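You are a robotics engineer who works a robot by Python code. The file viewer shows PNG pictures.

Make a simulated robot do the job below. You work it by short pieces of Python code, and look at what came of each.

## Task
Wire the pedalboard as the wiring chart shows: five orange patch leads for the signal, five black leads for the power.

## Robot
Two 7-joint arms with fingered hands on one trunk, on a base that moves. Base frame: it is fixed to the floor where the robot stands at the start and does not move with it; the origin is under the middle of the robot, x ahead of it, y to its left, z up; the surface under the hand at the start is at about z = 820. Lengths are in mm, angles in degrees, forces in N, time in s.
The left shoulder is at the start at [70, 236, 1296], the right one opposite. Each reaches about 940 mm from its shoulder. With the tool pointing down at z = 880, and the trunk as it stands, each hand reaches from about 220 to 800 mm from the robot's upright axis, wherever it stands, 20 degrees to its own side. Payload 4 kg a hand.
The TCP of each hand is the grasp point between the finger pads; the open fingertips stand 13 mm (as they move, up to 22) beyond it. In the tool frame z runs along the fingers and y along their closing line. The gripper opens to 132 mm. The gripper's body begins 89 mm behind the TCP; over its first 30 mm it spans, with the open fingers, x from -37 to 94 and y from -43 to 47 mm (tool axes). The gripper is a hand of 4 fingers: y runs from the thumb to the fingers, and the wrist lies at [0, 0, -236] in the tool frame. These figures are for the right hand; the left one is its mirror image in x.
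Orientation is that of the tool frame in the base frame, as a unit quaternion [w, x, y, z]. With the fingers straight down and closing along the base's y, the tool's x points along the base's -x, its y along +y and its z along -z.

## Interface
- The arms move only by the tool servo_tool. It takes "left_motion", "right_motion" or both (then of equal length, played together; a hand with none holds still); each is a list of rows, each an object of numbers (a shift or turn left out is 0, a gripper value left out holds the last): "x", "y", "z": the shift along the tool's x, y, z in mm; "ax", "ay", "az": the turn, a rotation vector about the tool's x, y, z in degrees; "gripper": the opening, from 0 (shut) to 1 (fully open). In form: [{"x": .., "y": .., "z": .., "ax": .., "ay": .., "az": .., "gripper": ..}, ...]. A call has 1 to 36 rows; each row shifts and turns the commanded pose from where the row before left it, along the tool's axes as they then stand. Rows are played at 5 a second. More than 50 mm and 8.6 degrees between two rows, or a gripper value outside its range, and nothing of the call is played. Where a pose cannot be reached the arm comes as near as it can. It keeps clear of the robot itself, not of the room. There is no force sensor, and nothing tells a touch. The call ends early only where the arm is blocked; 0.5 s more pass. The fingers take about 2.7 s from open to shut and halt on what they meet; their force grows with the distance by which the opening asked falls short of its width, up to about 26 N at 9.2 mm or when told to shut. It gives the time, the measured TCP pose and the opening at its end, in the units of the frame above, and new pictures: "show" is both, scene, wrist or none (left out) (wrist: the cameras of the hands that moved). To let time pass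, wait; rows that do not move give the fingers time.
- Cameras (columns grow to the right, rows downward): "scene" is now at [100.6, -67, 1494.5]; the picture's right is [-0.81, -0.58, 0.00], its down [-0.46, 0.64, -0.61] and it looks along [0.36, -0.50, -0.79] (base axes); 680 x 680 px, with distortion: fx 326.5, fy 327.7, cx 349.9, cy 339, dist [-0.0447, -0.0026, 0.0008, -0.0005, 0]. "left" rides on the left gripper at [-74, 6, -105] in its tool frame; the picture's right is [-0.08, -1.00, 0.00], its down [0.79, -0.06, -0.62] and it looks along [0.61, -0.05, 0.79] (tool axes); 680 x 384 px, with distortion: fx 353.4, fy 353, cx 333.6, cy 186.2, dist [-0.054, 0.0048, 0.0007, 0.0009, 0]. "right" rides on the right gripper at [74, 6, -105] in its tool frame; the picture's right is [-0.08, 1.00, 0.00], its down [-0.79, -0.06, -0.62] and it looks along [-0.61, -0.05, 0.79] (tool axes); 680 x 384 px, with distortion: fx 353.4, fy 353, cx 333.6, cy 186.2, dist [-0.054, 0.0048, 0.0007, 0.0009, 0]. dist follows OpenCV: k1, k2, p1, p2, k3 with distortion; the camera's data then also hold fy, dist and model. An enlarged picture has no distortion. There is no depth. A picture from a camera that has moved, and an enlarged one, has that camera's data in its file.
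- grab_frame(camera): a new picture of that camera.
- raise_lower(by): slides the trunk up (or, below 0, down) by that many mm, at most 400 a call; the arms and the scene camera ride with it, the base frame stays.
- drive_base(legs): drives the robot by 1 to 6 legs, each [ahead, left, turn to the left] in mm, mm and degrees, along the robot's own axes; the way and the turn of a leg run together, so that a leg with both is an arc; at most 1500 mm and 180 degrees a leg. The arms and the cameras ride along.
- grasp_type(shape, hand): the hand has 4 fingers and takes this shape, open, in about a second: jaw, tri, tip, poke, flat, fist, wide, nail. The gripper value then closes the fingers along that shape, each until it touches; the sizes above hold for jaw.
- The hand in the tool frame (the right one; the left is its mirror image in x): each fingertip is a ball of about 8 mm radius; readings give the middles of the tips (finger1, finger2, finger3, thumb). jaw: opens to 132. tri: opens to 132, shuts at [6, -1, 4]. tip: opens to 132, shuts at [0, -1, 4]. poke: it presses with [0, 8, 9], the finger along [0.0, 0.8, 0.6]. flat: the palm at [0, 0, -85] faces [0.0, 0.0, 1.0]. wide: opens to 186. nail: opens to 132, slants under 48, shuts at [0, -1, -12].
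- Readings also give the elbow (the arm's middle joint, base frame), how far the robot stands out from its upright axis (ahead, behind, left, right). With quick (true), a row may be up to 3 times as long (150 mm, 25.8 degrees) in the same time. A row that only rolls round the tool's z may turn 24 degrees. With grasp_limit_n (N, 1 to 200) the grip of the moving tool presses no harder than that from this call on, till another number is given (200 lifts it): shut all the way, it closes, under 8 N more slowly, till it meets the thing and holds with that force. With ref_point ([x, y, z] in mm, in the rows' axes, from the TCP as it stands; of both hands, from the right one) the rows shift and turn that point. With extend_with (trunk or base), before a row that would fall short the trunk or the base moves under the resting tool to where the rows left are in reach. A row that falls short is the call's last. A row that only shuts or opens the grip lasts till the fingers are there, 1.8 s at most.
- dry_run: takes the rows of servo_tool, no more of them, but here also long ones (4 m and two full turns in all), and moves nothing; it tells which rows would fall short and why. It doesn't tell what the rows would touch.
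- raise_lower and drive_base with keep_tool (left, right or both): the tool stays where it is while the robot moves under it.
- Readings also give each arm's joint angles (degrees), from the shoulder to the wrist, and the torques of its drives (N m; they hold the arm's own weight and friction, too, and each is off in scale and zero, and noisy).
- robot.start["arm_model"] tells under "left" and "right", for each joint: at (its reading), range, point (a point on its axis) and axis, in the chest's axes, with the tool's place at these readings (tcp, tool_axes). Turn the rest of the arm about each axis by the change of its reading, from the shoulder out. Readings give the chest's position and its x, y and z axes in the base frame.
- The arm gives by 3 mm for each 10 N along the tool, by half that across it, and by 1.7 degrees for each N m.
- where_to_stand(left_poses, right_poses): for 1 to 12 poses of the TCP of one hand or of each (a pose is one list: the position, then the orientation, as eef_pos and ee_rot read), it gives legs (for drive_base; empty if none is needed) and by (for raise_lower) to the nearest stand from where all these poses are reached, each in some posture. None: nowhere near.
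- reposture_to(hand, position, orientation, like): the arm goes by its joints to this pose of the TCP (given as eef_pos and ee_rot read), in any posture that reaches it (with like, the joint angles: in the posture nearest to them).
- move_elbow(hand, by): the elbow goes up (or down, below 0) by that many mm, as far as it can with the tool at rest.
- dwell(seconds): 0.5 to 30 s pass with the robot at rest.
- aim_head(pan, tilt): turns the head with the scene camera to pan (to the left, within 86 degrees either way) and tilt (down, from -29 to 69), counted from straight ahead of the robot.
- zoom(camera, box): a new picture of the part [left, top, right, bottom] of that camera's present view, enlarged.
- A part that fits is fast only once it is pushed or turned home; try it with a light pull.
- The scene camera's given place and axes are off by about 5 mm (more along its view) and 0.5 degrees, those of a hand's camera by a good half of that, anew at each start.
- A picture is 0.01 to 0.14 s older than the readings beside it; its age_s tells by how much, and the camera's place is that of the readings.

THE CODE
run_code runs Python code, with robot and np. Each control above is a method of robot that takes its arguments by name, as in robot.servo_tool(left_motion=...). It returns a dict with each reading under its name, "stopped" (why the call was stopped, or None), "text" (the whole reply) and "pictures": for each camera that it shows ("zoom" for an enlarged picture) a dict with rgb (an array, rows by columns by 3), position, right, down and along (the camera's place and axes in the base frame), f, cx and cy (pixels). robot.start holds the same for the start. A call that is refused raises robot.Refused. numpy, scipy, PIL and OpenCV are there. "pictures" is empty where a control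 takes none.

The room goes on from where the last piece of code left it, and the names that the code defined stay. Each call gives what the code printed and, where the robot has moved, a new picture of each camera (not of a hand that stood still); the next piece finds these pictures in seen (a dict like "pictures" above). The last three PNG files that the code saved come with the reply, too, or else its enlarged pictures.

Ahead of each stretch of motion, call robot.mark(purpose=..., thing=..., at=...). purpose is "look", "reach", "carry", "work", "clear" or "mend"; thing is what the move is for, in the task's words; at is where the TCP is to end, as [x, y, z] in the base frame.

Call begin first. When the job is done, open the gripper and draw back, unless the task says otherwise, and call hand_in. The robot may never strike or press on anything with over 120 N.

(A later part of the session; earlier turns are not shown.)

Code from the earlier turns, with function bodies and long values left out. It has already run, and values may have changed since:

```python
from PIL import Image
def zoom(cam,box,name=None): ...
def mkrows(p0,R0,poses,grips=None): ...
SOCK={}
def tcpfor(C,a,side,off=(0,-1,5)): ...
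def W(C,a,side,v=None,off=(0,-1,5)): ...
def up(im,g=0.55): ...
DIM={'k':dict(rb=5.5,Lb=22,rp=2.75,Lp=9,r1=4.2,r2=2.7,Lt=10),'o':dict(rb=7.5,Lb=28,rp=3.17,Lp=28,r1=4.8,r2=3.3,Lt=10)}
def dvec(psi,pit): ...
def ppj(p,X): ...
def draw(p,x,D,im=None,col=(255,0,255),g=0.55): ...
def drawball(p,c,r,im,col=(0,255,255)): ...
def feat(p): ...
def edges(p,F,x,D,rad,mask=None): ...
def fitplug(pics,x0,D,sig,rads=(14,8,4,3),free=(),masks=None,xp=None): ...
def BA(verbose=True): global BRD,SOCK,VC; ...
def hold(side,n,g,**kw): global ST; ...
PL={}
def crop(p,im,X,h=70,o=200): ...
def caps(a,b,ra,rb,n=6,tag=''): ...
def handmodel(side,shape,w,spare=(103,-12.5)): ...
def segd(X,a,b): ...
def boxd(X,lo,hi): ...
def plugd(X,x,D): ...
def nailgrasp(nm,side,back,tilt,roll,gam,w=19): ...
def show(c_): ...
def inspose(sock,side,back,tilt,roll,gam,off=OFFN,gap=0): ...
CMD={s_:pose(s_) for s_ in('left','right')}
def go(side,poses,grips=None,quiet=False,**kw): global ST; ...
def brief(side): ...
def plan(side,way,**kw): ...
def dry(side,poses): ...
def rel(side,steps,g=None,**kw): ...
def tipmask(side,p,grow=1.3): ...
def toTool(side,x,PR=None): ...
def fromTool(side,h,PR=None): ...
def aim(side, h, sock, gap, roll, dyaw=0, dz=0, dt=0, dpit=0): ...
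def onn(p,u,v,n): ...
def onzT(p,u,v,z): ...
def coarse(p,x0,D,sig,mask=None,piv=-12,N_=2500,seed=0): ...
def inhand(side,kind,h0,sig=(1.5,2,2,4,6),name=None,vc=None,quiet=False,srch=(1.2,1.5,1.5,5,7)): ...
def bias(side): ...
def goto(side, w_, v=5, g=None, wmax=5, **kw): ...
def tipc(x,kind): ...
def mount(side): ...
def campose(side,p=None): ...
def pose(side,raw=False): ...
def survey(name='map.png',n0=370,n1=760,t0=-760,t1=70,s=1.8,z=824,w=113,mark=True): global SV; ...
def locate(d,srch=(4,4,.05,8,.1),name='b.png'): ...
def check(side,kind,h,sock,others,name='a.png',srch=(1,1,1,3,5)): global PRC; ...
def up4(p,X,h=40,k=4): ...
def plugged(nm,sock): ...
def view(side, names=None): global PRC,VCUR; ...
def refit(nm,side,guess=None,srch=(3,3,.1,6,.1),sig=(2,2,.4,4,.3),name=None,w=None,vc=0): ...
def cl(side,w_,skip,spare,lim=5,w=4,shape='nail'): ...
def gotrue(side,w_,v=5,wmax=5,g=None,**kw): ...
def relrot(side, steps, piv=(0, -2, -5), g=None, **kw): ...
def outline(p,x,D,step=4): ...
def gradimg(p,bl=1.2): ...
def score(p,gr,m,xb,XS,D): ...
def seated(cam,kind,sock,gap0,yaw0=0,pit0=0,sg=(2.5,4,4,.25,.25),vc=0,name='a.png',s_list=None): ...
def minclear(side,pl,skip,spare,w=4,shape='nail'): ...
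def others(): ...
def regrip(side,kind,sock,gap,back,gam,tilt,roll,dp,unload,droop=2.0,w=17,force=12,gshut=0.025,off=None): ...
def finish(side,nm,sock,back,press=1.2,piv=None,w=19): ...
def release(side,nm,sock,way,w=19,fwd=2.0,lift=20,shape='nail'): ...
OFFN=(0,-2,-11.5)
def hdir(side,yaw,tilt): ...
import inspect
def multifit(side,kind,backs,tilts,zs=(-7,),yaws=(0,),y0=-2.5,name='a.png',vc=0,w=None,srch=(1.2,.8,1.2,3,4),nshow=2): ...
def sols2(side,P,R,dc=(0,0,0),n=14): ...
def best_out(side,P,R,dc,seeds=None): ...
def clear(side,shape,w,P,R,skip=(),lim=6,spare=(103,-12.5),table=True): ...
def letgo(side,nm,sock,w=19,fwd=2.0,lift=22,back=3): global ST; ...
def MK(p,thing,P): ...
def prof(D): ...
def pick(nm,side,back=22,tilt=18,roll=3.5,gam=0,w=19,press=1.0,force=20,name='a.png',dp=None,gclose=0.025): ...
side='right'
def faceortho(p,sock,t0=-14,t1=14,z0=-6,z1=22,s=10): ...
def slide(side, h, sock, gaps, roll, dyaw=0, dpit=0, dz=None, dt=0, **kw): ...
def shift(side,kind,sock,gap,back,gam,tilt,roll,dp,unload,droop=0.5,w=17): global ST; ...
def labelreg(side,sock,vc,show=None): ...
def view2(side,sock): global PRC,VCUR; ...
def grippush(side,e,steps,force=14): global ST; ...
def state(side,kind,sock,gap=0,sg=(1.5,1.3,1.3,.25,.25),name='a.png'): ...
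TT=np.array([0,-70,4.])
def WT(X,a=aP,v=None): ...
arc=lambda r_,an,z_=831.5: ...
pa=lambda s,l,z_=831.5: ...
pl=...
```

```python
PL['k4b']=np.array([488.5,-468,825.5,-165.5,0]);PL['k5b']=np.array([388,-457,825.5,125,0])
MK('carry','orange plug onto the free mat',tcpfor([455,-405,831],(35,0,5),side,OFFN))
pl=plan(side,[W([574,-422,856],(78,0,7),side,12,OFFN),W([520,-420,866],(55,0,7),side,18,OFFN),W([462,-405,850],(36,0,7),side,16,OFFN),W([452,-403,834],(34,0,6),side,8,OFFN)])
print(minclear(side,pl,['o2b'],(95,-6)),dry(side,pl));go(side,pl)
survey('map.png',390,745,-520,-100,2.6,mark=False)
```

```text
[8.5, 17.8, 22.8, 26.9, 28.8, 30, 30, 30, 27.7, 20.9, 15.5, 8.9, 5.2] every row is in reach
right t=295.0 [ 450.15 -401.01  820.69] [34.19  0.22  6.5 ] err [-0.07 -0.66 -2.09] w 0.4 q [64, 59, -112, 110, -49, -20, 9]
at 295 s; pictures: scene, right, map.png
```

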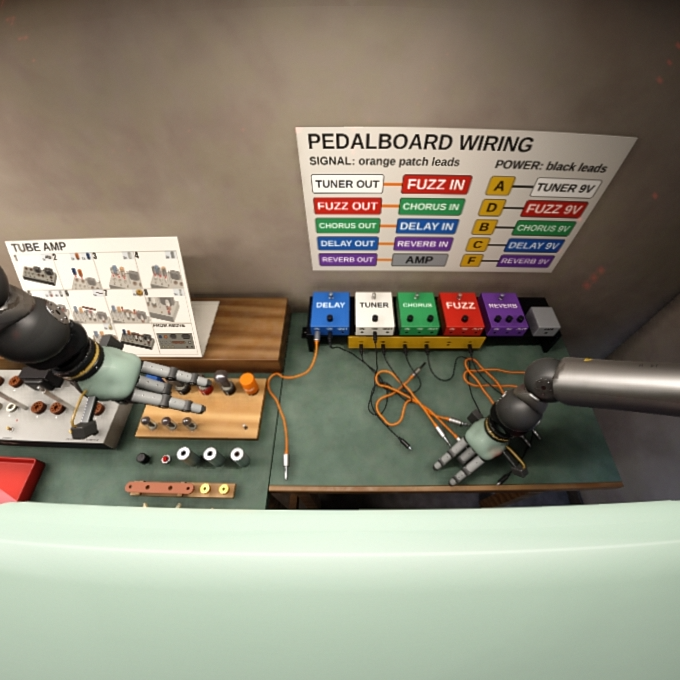

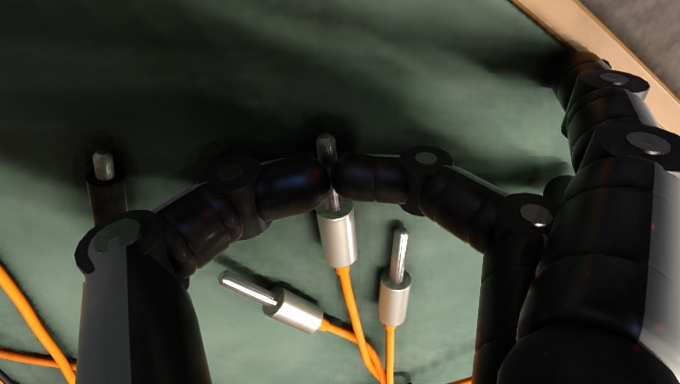

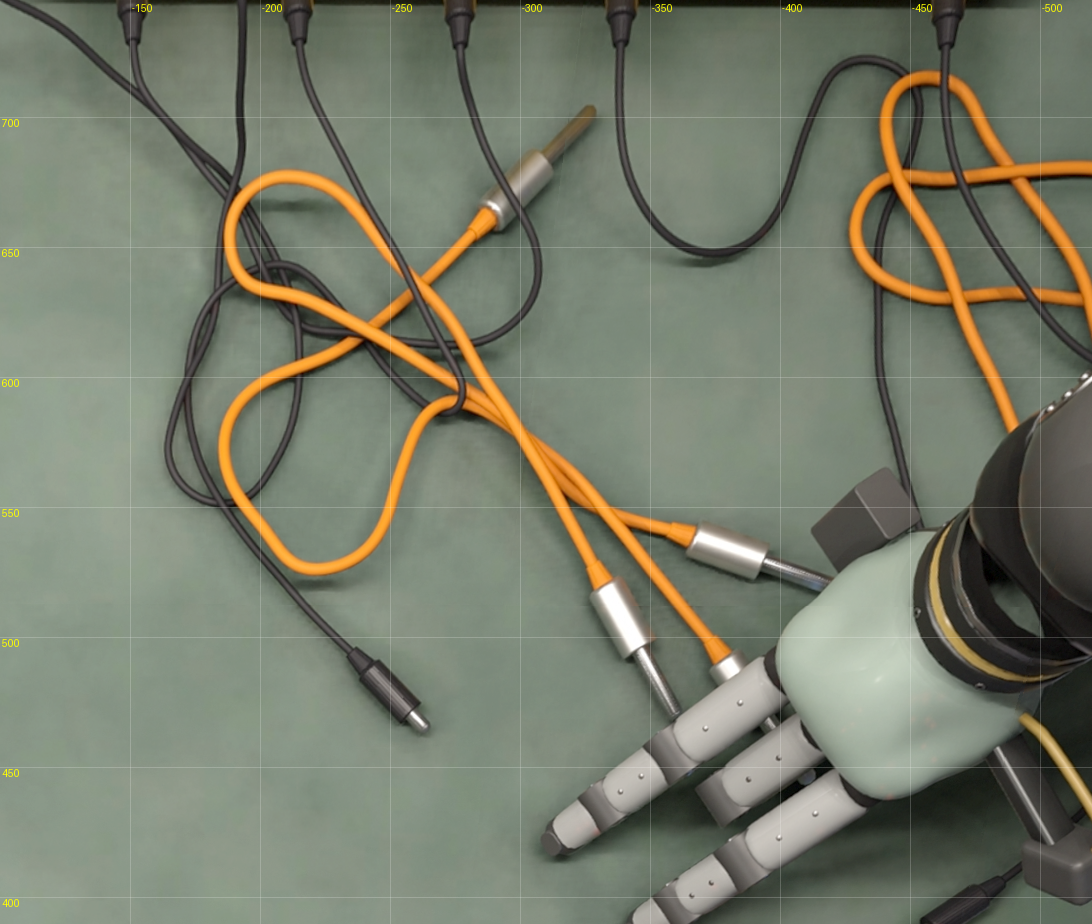

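```python
pl=plan(side,[W([456,-416,833.5],(38,0,6),side,8,OFFN)]);P0,R0=CMD[side]
rows=mkrows(P0,R0,pl)+[dict(gripper=18/132)];P1,R1=pl[-1]
ST=robot.servo_tool(right_motion=rows);CMD[side]=pl[-1];print(ST['stopped']);brief(side)
PL['o2b']=np.array([470,-404,827,-142,0.]);PL['o3b']=np.array([495,-346,827,-153,0.]);PL['o3a']=np.array([529,-394,827,-110,0.]);PL['o2a']=np.array([679,-306,827,-44,0.])
for bk in (12,15):
  for gm in (38,42,46):
    C,a,P,R=nailgrasp('o2a','right',bk,18,4,gm,28);print(bk,gm,np.round(C),show(clear('right','nail',28,P,R,['o2a'],14)))
C,a,P,R=nailgrasp('o2a','right',14,18,4,42,28)
way=[W([460,-412,865],(36,2,6),side,14,OFFN),W([570,-345,905],(15,12,5),side,35,OFFN),W(C+[-12,-10,52],a,side,25,OFFN)]
pl=plan(side,way);print(len(pl),dry(side,pl),minclear(side,pl,[],(103,-12),18))
MK('reach','orange lead for TUNER OUT',P);go(side,pl)
x,im=refit('o2a',side,name='a.png',w=200)
```

```text
None
right t=297.1 [ 454.63 -414.89  821.29] [37.87  0.25  6.16] err [ 0.59 -1.41 -0.99] w 17.5 q [65, 60, -113, 109, -49, -19, 4]
12 38 [ 670. -298.  831.] {'front/k3a': -0.3, 'rear/mat': 4.0, 'ftip/mat': 4.1, 'fdist/mat': 8.1, 'fmid/mat': 10.6}
12 42 [ 670. -298.  831.] {'rear/mat': 4.0, 'ftip/mat': 4.1, 'front/k3a': 5.4, 'fdist/mat': 8.1, 'fmid/mat': 10.6}
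12 46 [ 670. -298.  831.] {'rear/mat': 4.0, 'ftip/mat': 4.1, 'fdist/mat': 8.1, 'fmid/mat': 10.6, 'front/k3a': 11.7}
15 38 [ 668. -296.  831.] {'front/k3a': 1.7, 'rear/mat': 4.0, 'ftip/mat': 4.1, 'fdist/mat': 8.1, 'fmid/mat': 10.6}
15 42 [ 668. -296.  831.] {'rear/mat': 4.0, 'ftip/mat': 4.1, 'front/k3a': 7.7, 'fdist/mat': 8.1, 'fmid/mat': 10.6}
15 46 [ 668. -296.  831.] {'rear/mat': 4.0, 'ftip/mat': 4.1, 'fdist/mat': 8.1, 'fmid/mat': 10.6}
12 every row is in reach [10.1, 19.1, 29.0, 30, 30, 30, 30, 30, 30, 30, 30, 28.2]
right t=300.0 [ 660.6  -302.28  871.75] [-2.   18.04  4.54] err [ 0.02  1.36 -0.1 ] w 17.5 q [67, 42, -101, 96, -49, -31, 48]
o2a [ 678.54 -307.46  826.47  -50.48    0.31] moved [-0.46 -1.46 -0.53 -6.48  0.31] (281, 0.48) 0.80
at 300 s; pictures: scene, right, a.png
```

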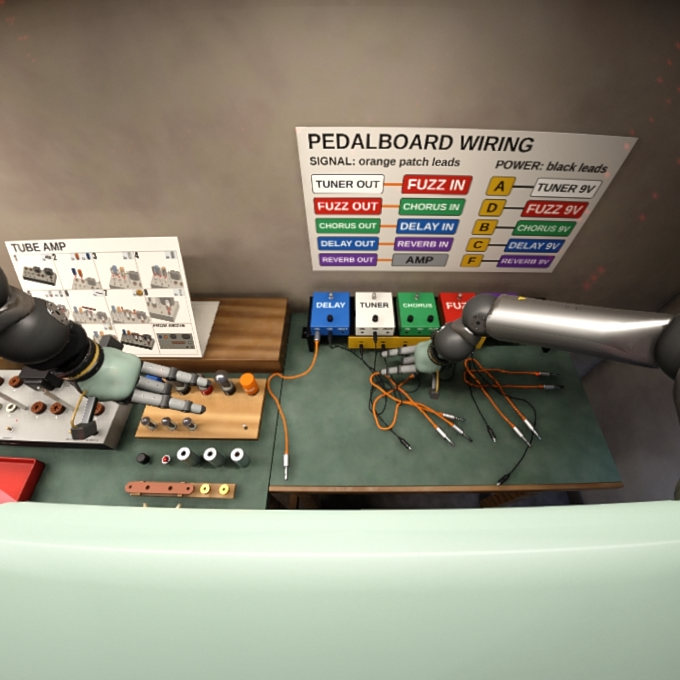

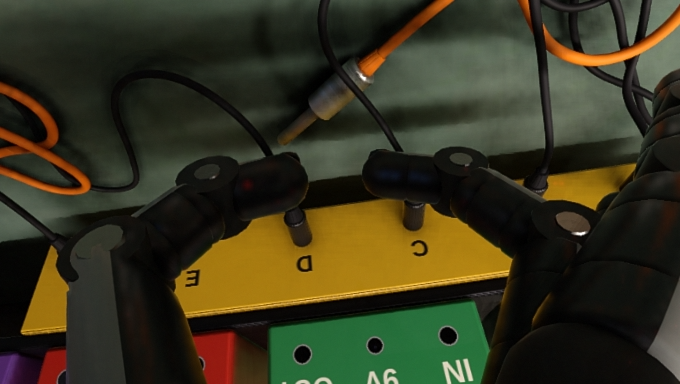

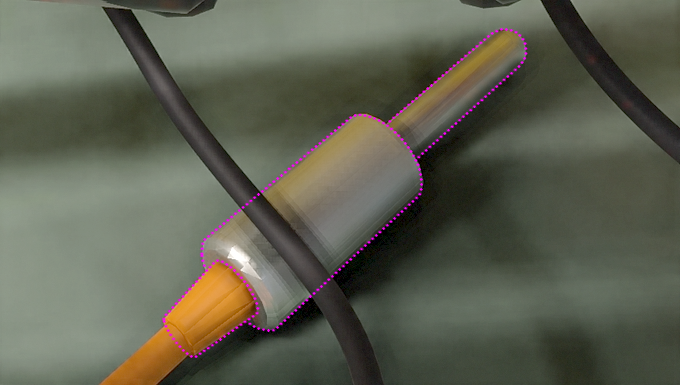

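```python
PL['o2a']=x;aP=(85,2,16);dp=np.array([.3,.8,0]);H=np.array([635,-258]);e3=np.array([690,-294,831.])
MK('mend','orange plug near the supply',WT([638,-321,831],aP)[0])
pl=plan(side,[WT(e3+[-8,-2,50]-dp,aP,v=12)]);n1=len(pl)
pl+=plan(side,[WT(e3+[0,0,12]-dp,aP,v=14),WT(e3-dp,aP,v=7),WT(arc(64,-48,831)-dp,aP,v=9),WT(arc(63,-68,831)-dp,aP,v=12),WT(arc(63,-88,831)-dp,aP,v=10)],start=pl[-1])
pl+=plan(side,[WT(arc(64,-83,852),aP,v=10),WT([645,-335,885],aP,v=20)],start=pl[-1])
print(n1,len(pl),dry(side,pl),[np.round(P_+R_@TT).tolist() for P_,R_ in pl[:n1:3]])
rows=mkrows(*CMD[side],pl,[120/132]*len(pl));rows.insert(n1,dict(gripper=120/132))
ST=robot.servo_tool(right_motion=rows);CMD[side]=pl[-1];print(ST['stopped']);brief(side)
survey('map.png',420,745,-480,-120,2.6,mark=False)
```

```text
13 30 every row is in reach [[662.0, -373.0, 864.0], [676.0, -363.0, 868.0], [685.0, -344.0, 873.0], [687.0, -320.0, 877.0], [682.0, -297.0, 881.0]]
None
right t=306.6 [ 579.75 -328.31  907.79] [84.63  2.25 16.02] err [ 0.69  1.06 -0.35] w 118.4 q [84, 34, -118, 87, -65, 12, -31]
at 307 s; pictures: scene, right, map.png
```

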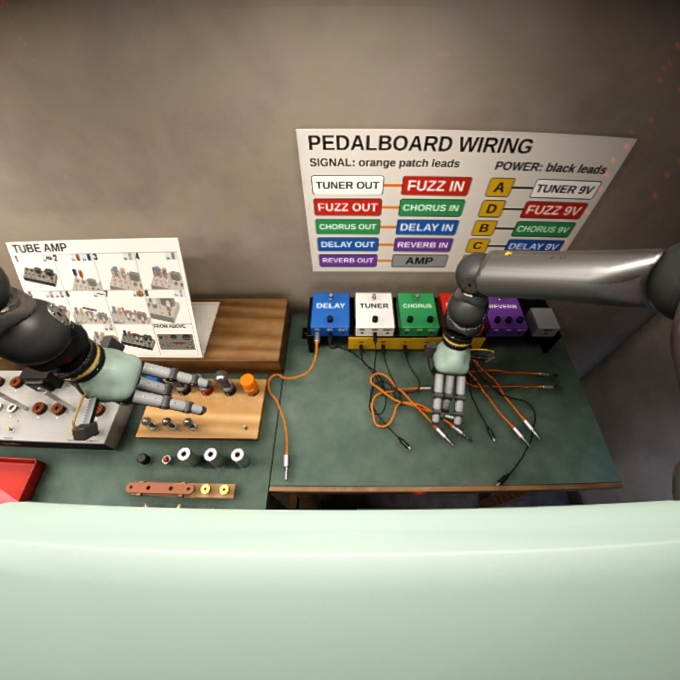

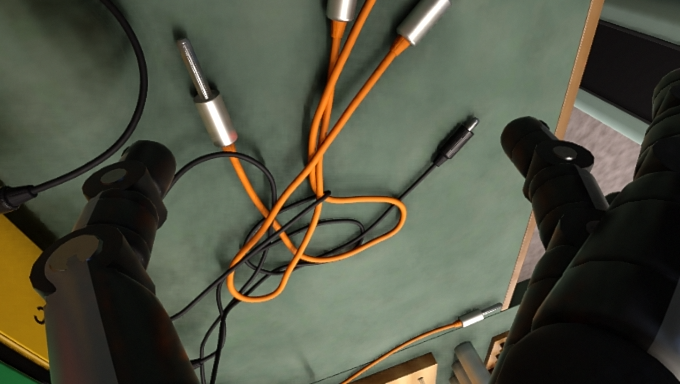

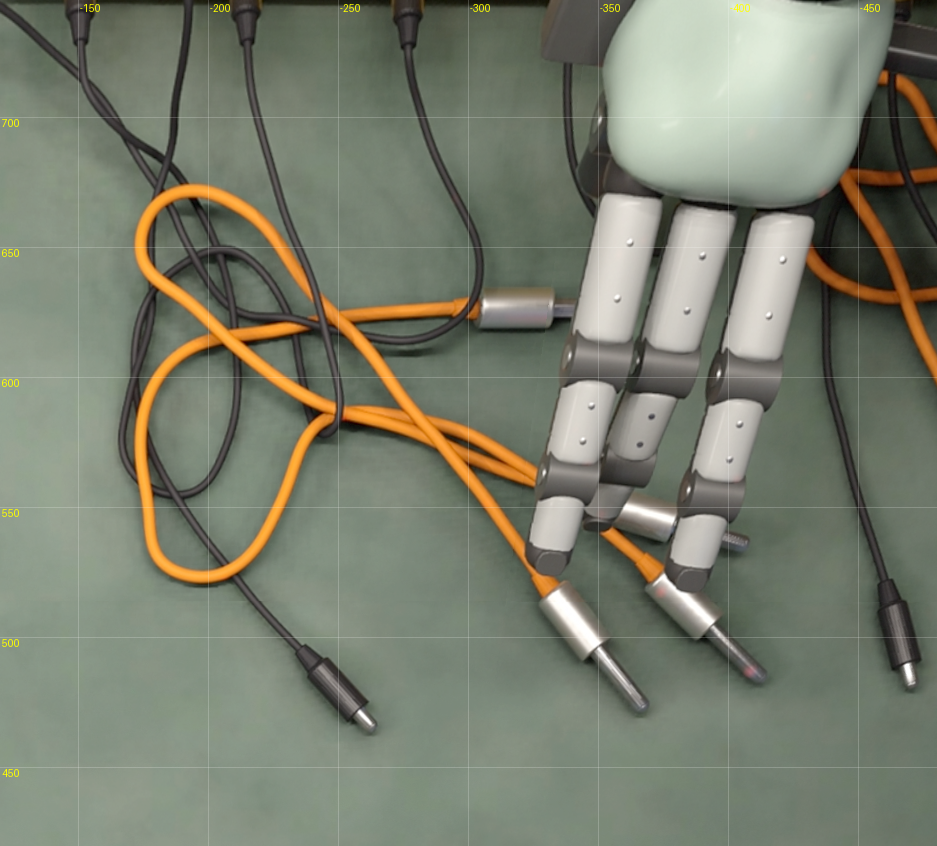

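```python
x,im=refit('o2a',side,guess=(623,-331,-91),srch=(4,4,.1,5,.1));PL['o2a']=x
PL['o2b']=np.array([505,-392,827,-132,0.]);PL['o3b']=np.array([494,-347,827,-142,0.]);PL['o3a']=np.array([542,-378,827,-105,0.])
for bk in (14,18):
  for gm in (-22,-28,-34):
    C,a,P,R=nailgrasp('o2a','right',bk,16,4,gm,26);m,q=best_out('right',P,R,(0,0,0));print(bk,gm,np.round(C),show(clear('right','nail',26,P,R,['o2a'],14)),round(m),np.round(q))
for bk in (14,):
  for gm in (25,35):
    C,a,P,R=nailgrasp('o2a','right',bk,16,4,gm,26);print(bk,gm,np.round(C),show(clear('right','nail',26,P,R,['o2a'],14)))
```

```text
o2a [ 625.27 -329.83  826.22  -90.25    0.12] moved [ 2.27  1.17 -0.78  0.75  0.12] (253, 0.49) 0.53
14 -22 [ 625. -316.  831.] {'rear/k4a': 0.4, 'rear/supply': 2.4, 'ftip/mat': 3.9, 'rear/mat': 4.7, 'fdist/mat': 8.0, 'fmid/mat': 10.5, 'fprox/k4a': 12.4, 'fmid/k4a': 12.9} 6 [ 63.  19. -99.  65. -78. -25. 162.]
14 -28 [ 625. -316.  831.] {'rear/k4a': -5.2, 'ftip/mat': 3.9, 'rear/supply': 4.0, 'rear/mat': 4.7, 'fdist/mat': 8.0, 'fmid/mat': 10.5} 5 [ 63.  18. -98.  63. -79. -24. 167.]
14 -34 [ 625. -316.  831.] {'rear/k4a': -5.7, 'ftip/mat': 3.9, 'rear/mat': 4.7, 'rear/supply': 6.9, 'fdist/mat': 8.0, 'fmid/mat': 10.5} 5 [  83.    7. -142.   70.  -54.    9. -167.]
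18 -22 [ 625. -312.  831.] {'rear/supply': 2.4, 'rear/k4a': 2.6, 'ftip/mat': 3.9, 'rear/mat': 4.7, 'fdist/mat': 8.0, 'fmid/mat': 10.5, 'fprox/k4a': 12.6, 'fmid/k4a': 13.1} 6 [ 63.  18. -99.  65. -78. -25. 163.]
18 -28 [ 625. -312.  831.] {'rear/k4a': -2.2, 'ftip/mat': 3.9, 'rear/supply': 4.0, 'rear/mat': 4.7, 'fdist/mat': 8.0, 'fmid/mat': 10.5} 5 [ 63.  18. -98.  63. -79. -24. 167.]
18 -34 [ 625. -312.  831.] {'rear/k4a': -5.9, 'ftip/mat': 3.9, 'rear/mat': 4.7, 'rear/supply': 6.9, 'fdist/mat': 8.0, 'fmid/mat': 10.5} 5 [  83.    6. -142.   70.  -54.    9. -166.]
14 25 [ 625. -316.  831.] {'front/supply': 0.3, 'ftip/mat': 3.9, 'rear/mat': 4.7, 'fdist/mat': 8.0, 'fmid/mat': 10.5, 'rear/k1b': 12.4}
14 35 [ 625. -316.  831.] {'front/k1b': 0.4, 'ftip/mat': 3.9, 'rear/mat': 4.7, 'front/supply': 6.1, 'fdist/mat': 8.0, 'fmid/mat': 10.5}
at 307 s; pictures: 1848_zoom.png
```

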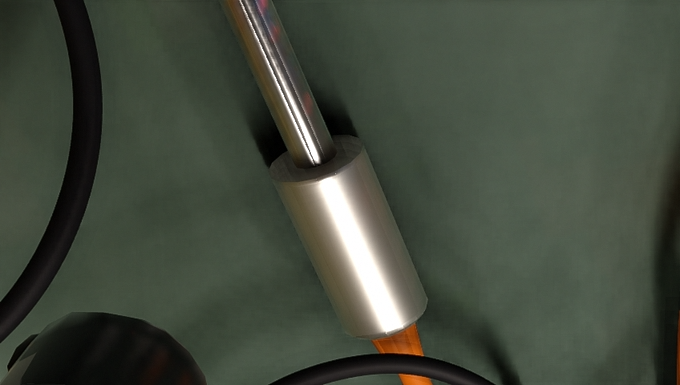

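```python
locate({'o3b':None,'o2b':None},srch=(3,3,.05,6,.1))
for gm in (-10,0,10):
  for rl in (4,6):
    C,a,P,R=nailgrasp('o3b','right',21,15,rl,gm,22);m,q=best_out('right',P,R,(0,0,0));print(gm,rl,np.round(C),show(clear('right','nail',22,P,R,['o3b'],5)),round(m),np.round(q))
```

```text
o3b [ 494.8  -348.68  826.96 -141.5     0.06] (96, 0.49) 0.72
o2b [ 503.33 -391.71  826.98 -134.71    0.  ] (98, 0.42) 0.73
-10 4 [ 511. -336.  830.] {'fdist/o2b': -1.5, 'fmid/o2b': 0.5, 'fmid/o3a': 0.9, 'fdist/o3a': 2.5, 'ftip/mat': 3.6, 'ftip/o2b': 4.3, 'rear/mat': 4.9} 18 [  78.   25. -129.   91.  -61.   -5. -140.]
-10 6 [ 511. -336.  831.] {'fdist/o2b': 0.1, 'fmid/o2b': 1.9, 'fmid/o3a': 2.6, 'fdist/o3a': 4.2, 'ftip/o2b': 4.7} 18 [  78.   24. -129.   91.  -62.   -7. -138.]
0 4 [ 511. -336.  830.] {'fmid/o3a': -1.7, 'fdist/o3a': -0.1, 'fdist/o2b': 0.3, 'fmid/o2b': 2.4, 'ftip/mat': 3.6, 'ftip/o2b': 4.8, 'rear/mat': 4.9} 15 [  79.   23. -132.   93.  -60.   -7. -147.]
0 6 [ 511. -336.  831.] {'fmid/o3a': 0.2, 'fdist/o2b': 1.6, 'fdist/o3a': 1.8, 'fmid/o2b': 4.0} 15 [  79.   22. -132.   93.  -61.   -9. -145.]
10 4 [ 511. -336.  830.] {'fmid/o3a': -3.1, 'fdist/o3a': -1.5, 'ftip/mat': 3.6, 'fdist/o2b': 4.5, 'rear/mat': 4.9} 13 [  81.   21. -134.   94.  -58.   -9. -154.]
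10 6 [ 511. -336.  831.] {'fmid/o3a': -1.0, 'fdist/o3a': 0.6} 13 [  81.   20. -134.   95.  -59.  -11. -151.]
at 307 s; pictures: b.png
```

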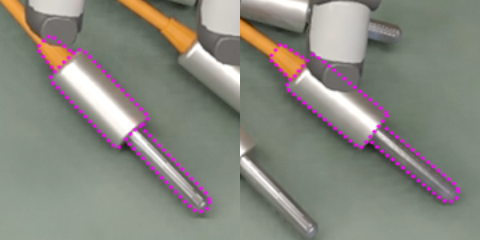

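```python
C,a,P,R=nailgrasp('o3b',side,21,15,7,-3,21);a=(a[0]+360,a[1],a[2]);dp=np.array([3,1.5,0])
pl=plan(side,[([540,-335,895],160,9,10,30),W(C+[0,0,38]-dp,a,side,20,OFFN)]);print(len(pl),dry(side,pl))
MK('reach','orange lead for TUNER OUT',P);go(side,pl,[21/132]*len(pl))
x,im=refit('o3b',side,name='a.png');xb,_=refit('o2b',side);xc,_=refit('o3a',side,srch=(4,4,.1,6,.1))
```

```text
18 every row is in reach
right t=310.6 [ 507.65 -338.84  858.45] [-144.53   14.74    6.86] err [-0.1   2.72 -0.11] w 21.1 q [82, 25, -128, 100, -66, -10, -139]
o3b [ 491.57 -348.12  826.43 -141.84    0.17] moved [-3.22  0.56 -0.53 -0.34  0.12] (249, 0.46) 0.71
o2b [ 499.31 -392.01  827.18 -133.08   -0.19] moved [-4.02 -0.31  0.2   1.63 -0.19] (152, 0.48) 0.45
o3a [ 539.21 -376.53  828.   -108.39    0.64] moved [-2.79  1.47  1.   -3.39  0.64] (261, 0.46) 0.72
at 311 s; pictures: scene, right, a.png
```

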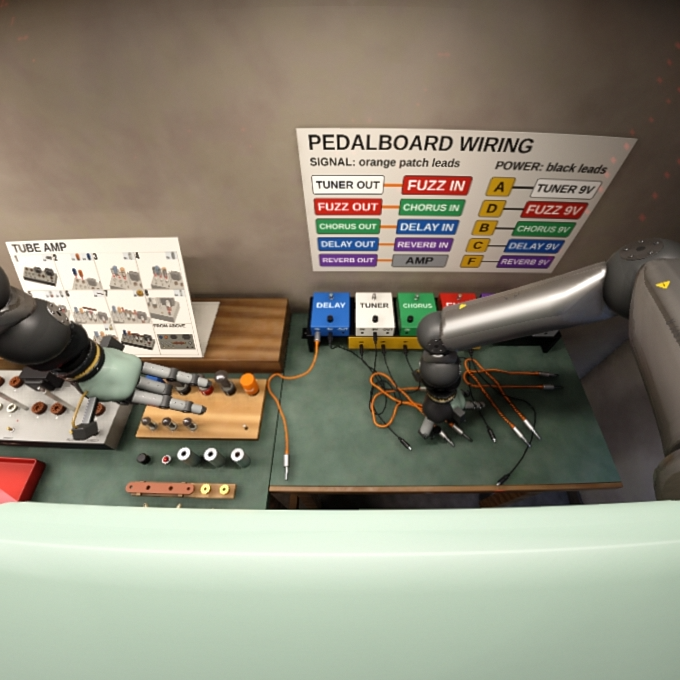

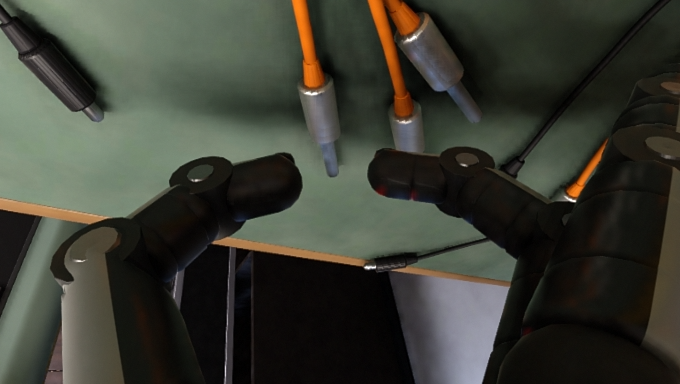

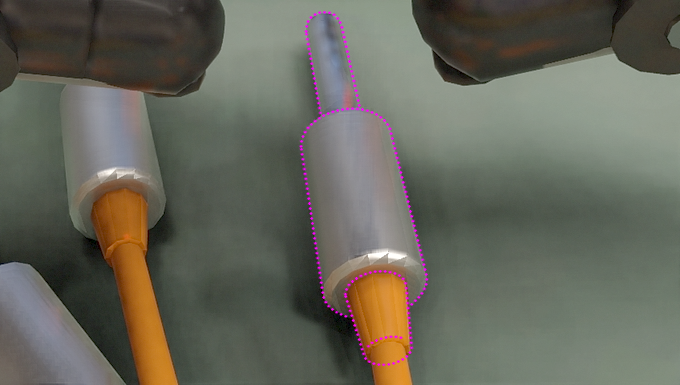

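```python
x[4]=0;PL['o3b']=x;PL['o2b']=xb;PL['o3a']=xc
C,a,P,R=nailgrasp('o3b',side,21,15,7,-3,21);print(show(clear('right','nail',21,P,R,['o3b'],5)))
h=pick('o3b',side,back=21,tilt=15,roll=7,gam=-3,w=21,press=0.7,force=16,dp=np.array([0,1.8,0]))
```

```text
{'fmid/o3a': 1.4, 'fdist/o2b': 1.6, 'fdist/o3a': 3.0, 'fmid/o2b': 4.2}
right t=312.1 [ 506.85 -339.9   820.1 ] [-144.98   14.99    6.92] err [-0.73  1.49  0.8 ] w 21.4 q [76, 24, -126, 93, -65, -12, -143]
right t=313.6 [ 507.4  -339.7   819.58] [-145.     14.92    6.91] err [-0.17  1.68  0.28] w 9.9 q [76, 24, -126, 93, -65, -12, -143]
right t=315.4 [ 508.69 -339.92  837.81] [-145.14   14.89    6.93] err [1.11 1.47 0.51] w 8.0 q [78, 25, -125, 96, -67, -12, -142]
0.600 back 22.6 axis at pinch [-2.24 -4.35] yaw/tilt 2.0 13.4
0.592 back 21.3 axis at pinch [-2.03 -5.85] yaw/tilt 1.9 14.0
0.588 back 20.6 axis at pinch [-1.87 -6.63] yaw/tilt 1.6 14.6
0.571 back 20.4 axis at pinch [-1.93 -6.74] yaw/tilt 1.7 14.7
in hand [-21.36  -1.37   0.05] yaw/tilt 1.9 13.3 world [ 490.59 -350.07  843.04 -143.44    1.77] (401, 0.5) score 0.59
at 315 s; pictures: scene, right, a.png
```

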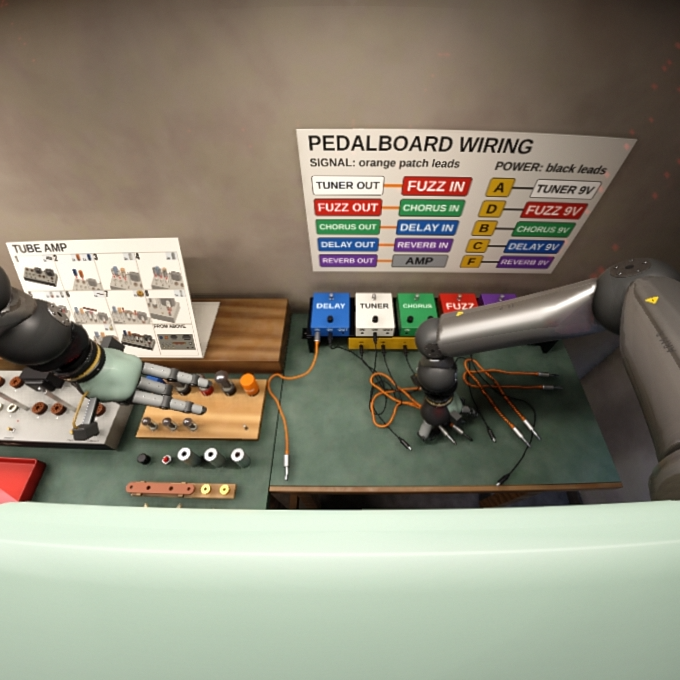

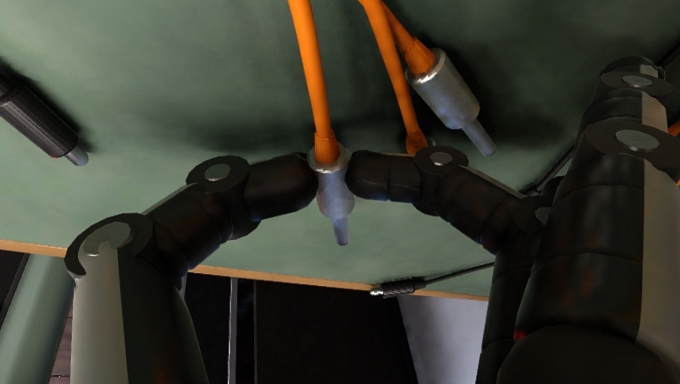

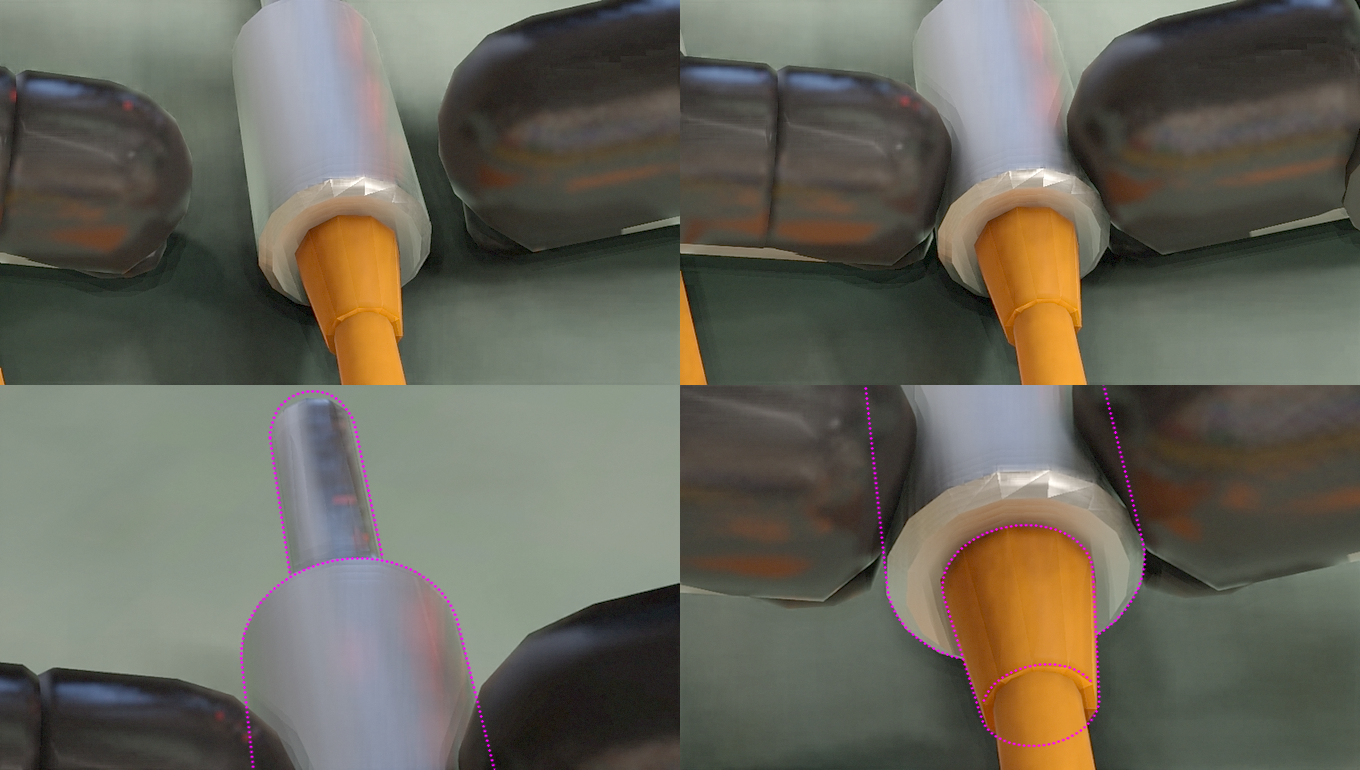

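```python
_prof0=prof
def prof(D):
    p=_prof0(D)
    if 'tip' in D:p[1]=[(0,D['rp']),(D['Lp']-D['tip'][0],D['rp']),(D['Lp'],D['tip'][1])]
    return p
DIM['o'].update(Lp=29.4,tip=(2.7,1.6))
h,x,im=inhand(side,'o',h,sig=(1.5,1,1.5,3,4),srch=(.5,.3,.5,1,2),name='b.png')
sock='tuner_out';w1=aim(side,h,sock,40,30);print(w1)
print(cl(side,aim(side,h,sock,9,30),['o3b'],(84,1),lim=10,w=8))
dp=np.array([0,1,0.])
pl=plan(side,[([530,-315,885],192,15,7,22),([585,-255,935],110,14,14,30),([645,-218,930],25,14,27,30),(w1[0]-dp,*w1[1:],15)],psi0=215)
print(len(pl),dry(side,pl),minclear(side,pl,['o3b'],(84,1)))
MK('carry','orange lead to TUNER OUT',aim(side,h,sock,0,30)[0])
go(side,pl)
h,x=check(side,'o',h,sock,others(),srch=(1,.7,1,2,4))
```

```text
in hand [-21.31  -1.39   0.08] yaw/tilt 1.9 13.5 world [ 490.62 -350.03  843.01 -143.46    1.62] (416, 0.49) score 0.59
(array([ 676.95, -210.67,  917.57]), np.float64(-2.431206889120057), np.float64(12.402910033845815), 30)
{}
29 every row is in reach [21.9, 30, 30, 30, 30, 30, 30, 30, 30, 30, 30, 30, 30, 30, 30, 30, 30, 30, 30, 30, 30, 30, 30, 30, 30, 30, 30, 30, 30]
right t=321.6 [ 676.95 -210.8   919.34] [-2.71 12.34 30.56] err [-0.    0.87  1.77] w 6.6 q [54, 43, -78, 93, -46, -12, 40]
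h [-21.69  -1.76  -0.04] yaw/tilt 0.9 9.0 | tip [-9.67 -3.84  3.8 ] front [-38.97  -2.15   2.07] yaw,pitch -3.3 3.4 obs 3 true-cmd [ 0.66 -0.51  2.22]
at 322 s; pictures: scene, right, b.png, a.png
```

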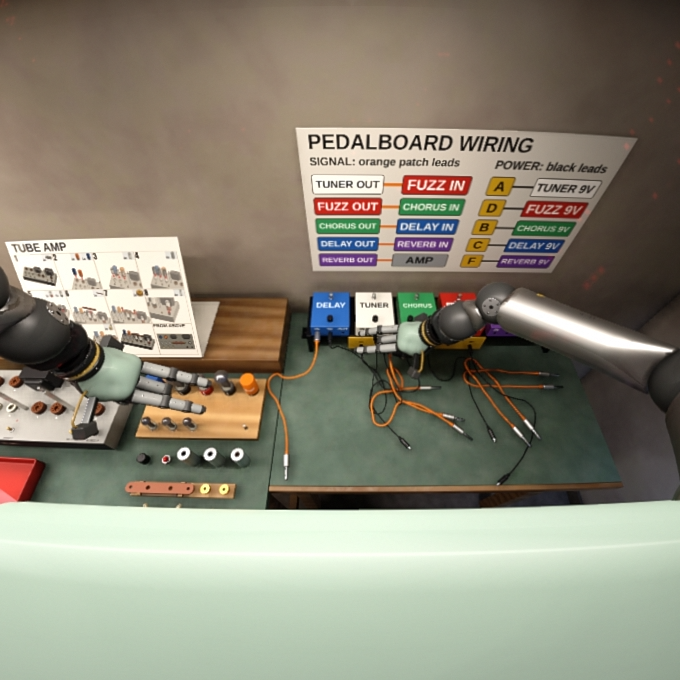

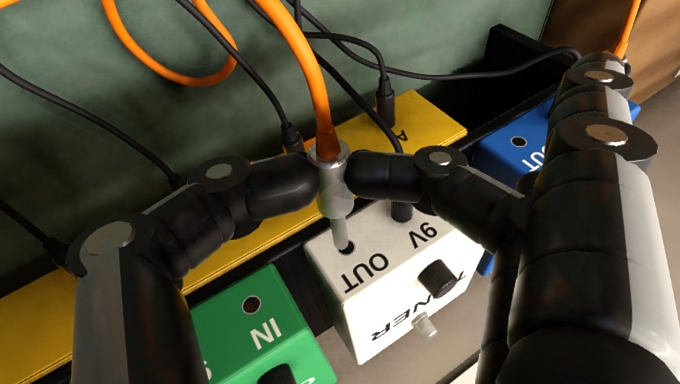

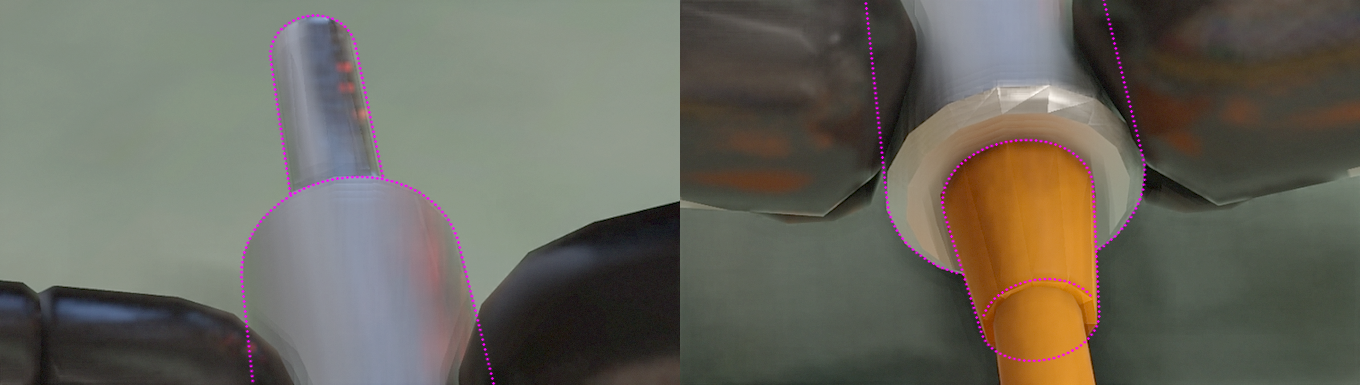

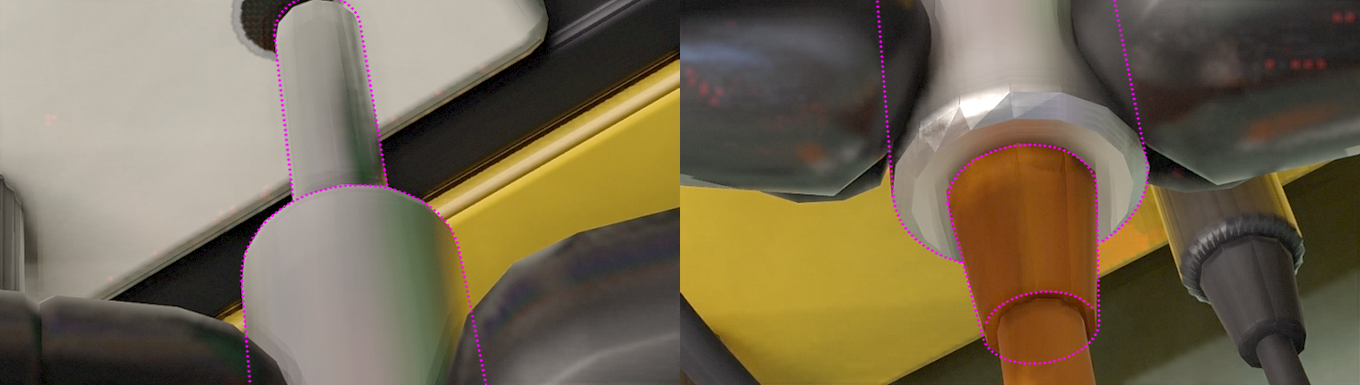

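```python
exec(inspect.getsource(inhand).replace('(8,-28)','(15,-28)'))
h,x=check(side,'o',h,sock,others(),srch=(.5,.3,.5,1,1.5))
MK('work','orange plug into TUNER OUT',aim(side,h,sock,0,30)[0])
gotrue(side,aim(side,h,sock,32,30),v=5)
h,x=check(side,'o',h,sock,others(),srch=(.4,.3,.4,.7,1))
```

```text
h [-21.51  -1.74  -0.26] yaw/tilt 0.9 9.5 | tip [-9.95 -3.75  3.63] front [-39.26  -2.16   2.14] yaw,pitch -3.1 2.9 obs 3 true-cmd [ 0.56 -0.36  2.2 ]
right t=322.5 [ 684.6  -209.62  917.4 ] [-1.47  9.06 30.  ] err [0.75 1.08 0.92] w 6.6 q [56, 40, -78, 88, -51, -7, 38]
h [-21.4   -1.73  -0.43] yaw/tilt 0.8 9.6 | tip [-2.45  1.05 -0.93] front [-31.85   1.13  -0.92] yaw,pitch -0.2 -0.0 obs 3 true-cmd [0.83 0.9  1.13]
at 322 s; pictures: scene, right, a.png
```

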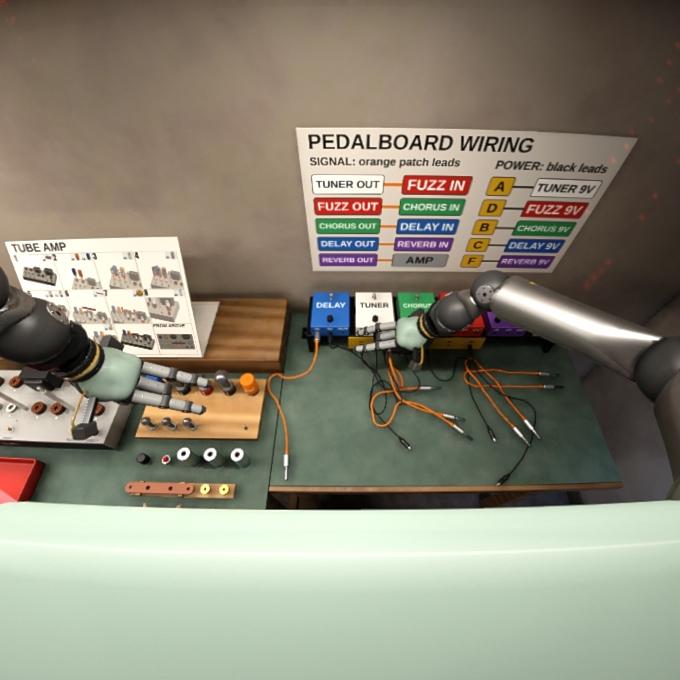

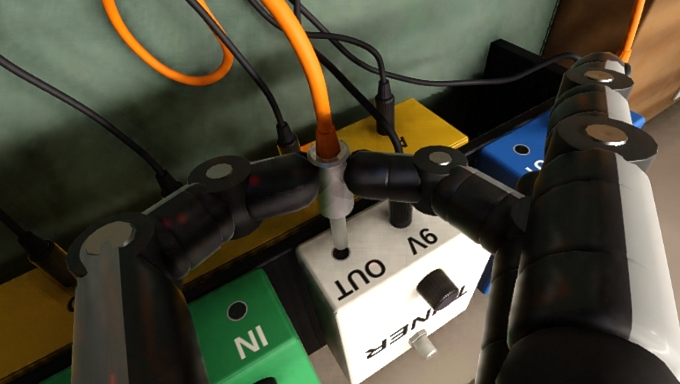

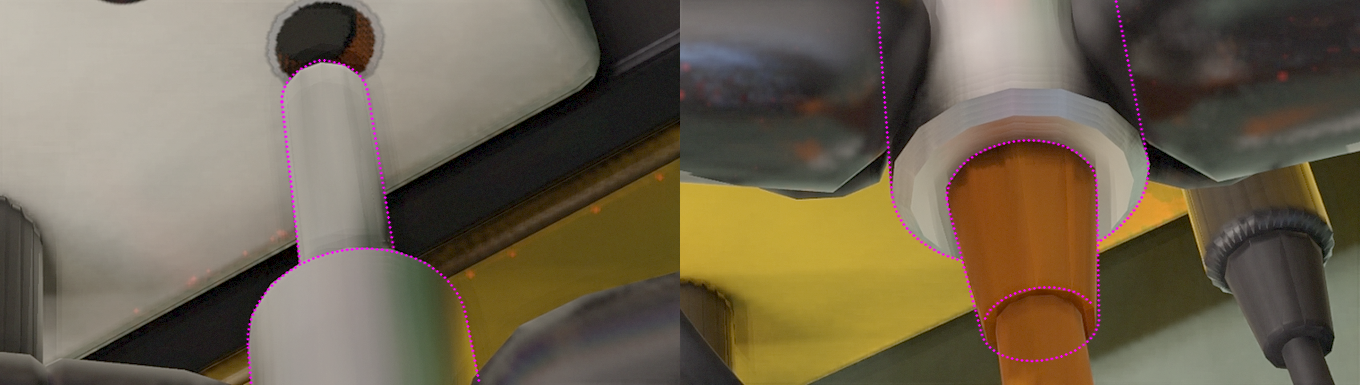

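```python
tq0=np.array(ST['right_joint torques'])
def enter(side,x,sock,kind,gend,comp=.8):
    d=dvec(x[3],x[4]);tip=x[:3]+DIM[kind]['Lp']*d-SOCK[sock];gap=-(x[0]-SOCK[sock][0]);L=gap-gend
    first=min(1.2,-tip[0]-.8);steps=[(first,-tip[1]*1.1,-tip[2]*1.1),(3,0,0)];L-=first+3;n=int(np.ceil(L/(5 if kind=='o' else 3)))
    steps+=[(L/n,-.0045*L/n,comp*(i+1)/(n*(n+1)/2)) for i in range(n)]
    rel(side,steps);print('push',np.array(ST[side+'_joint torques'])-tq0)
enter(side,x,sock,'o',7.5)
x,y,im=state(side,'o',sock,9,sg=(3,1.5,1.5,.25,.25))
```

```text
right t=324.4 [ 707.73 -210.97  918.58] [-1.49  9.02 29.91] err [-0.47  0.99  0.28] w 6.6 q [58, 38, -78, 82, -52, -5, 36]
push [ 2.24  0.01  1.1  -0.99  0.79 -0.31  0.  ]
obs 2 label 0.91 (0.0, -0.4) true-cmd [-0.72  1.01  0.2 ]
pinch [-32.01  -3.36   6.12]
tuner_out gap 10.69 yaw -0.7 pitch 2.3 off [0.07 0.  ] score 0.25
at 324 s; pictures: scene, right, a.png
```

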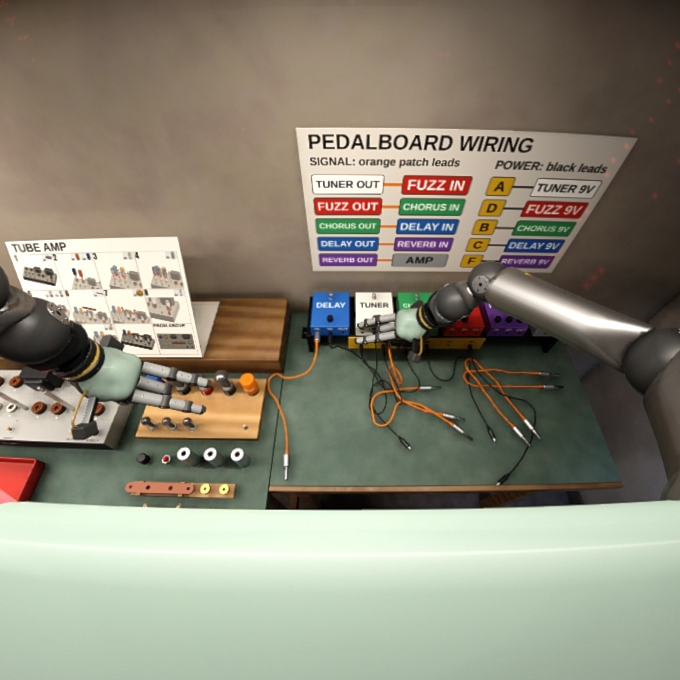

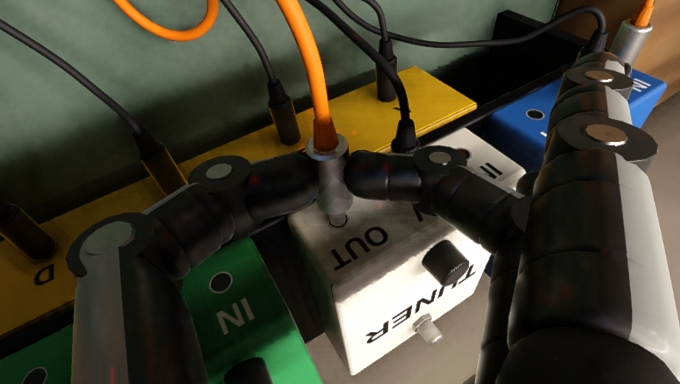

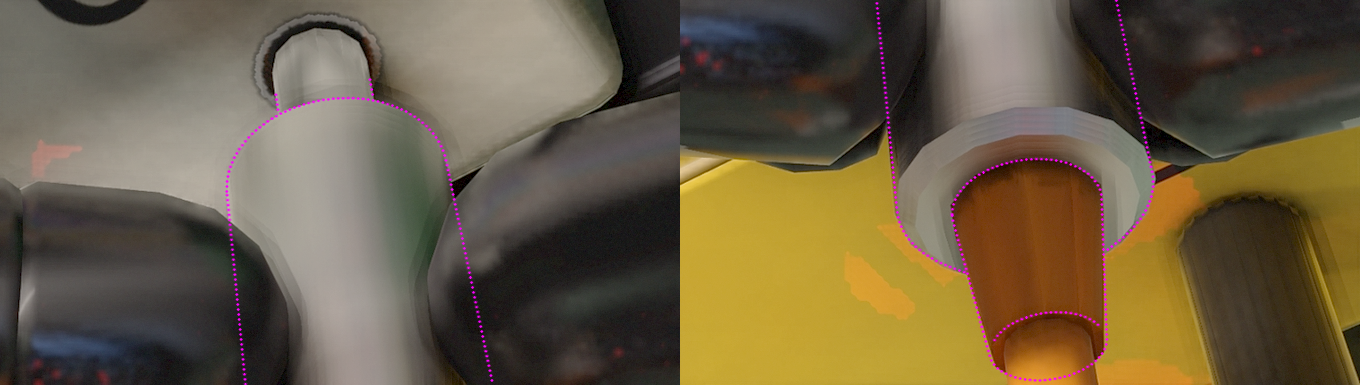

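```python
x,y,e=shift(side,'o',sock,10.7,34.5,0,11,30,np.array([0.3,1.0,.6]),(-1.5,0,0),droop=1.0,w=19)
```

```text
right t=326.6 [ 694.69 -209.18  911.92] [-0.43 11.11 30.14] err [ 0.49 -0.83  1.07] w 18.5 q [56, 40, -78, 86, -48, -8, 36]
obs 1 true-cmd [-0.1  -0.2   1.12]
tuner_out gap 10.88 yaw -0.7 pitch 1.3 off [ 0.12 -0.03] score 0.46
pinch [-45.65  -0.97  -0.48] tail - pinch [ 0.3   1.89 -0.6 ]
at 327 s; pictures: scene, right, a.png
```

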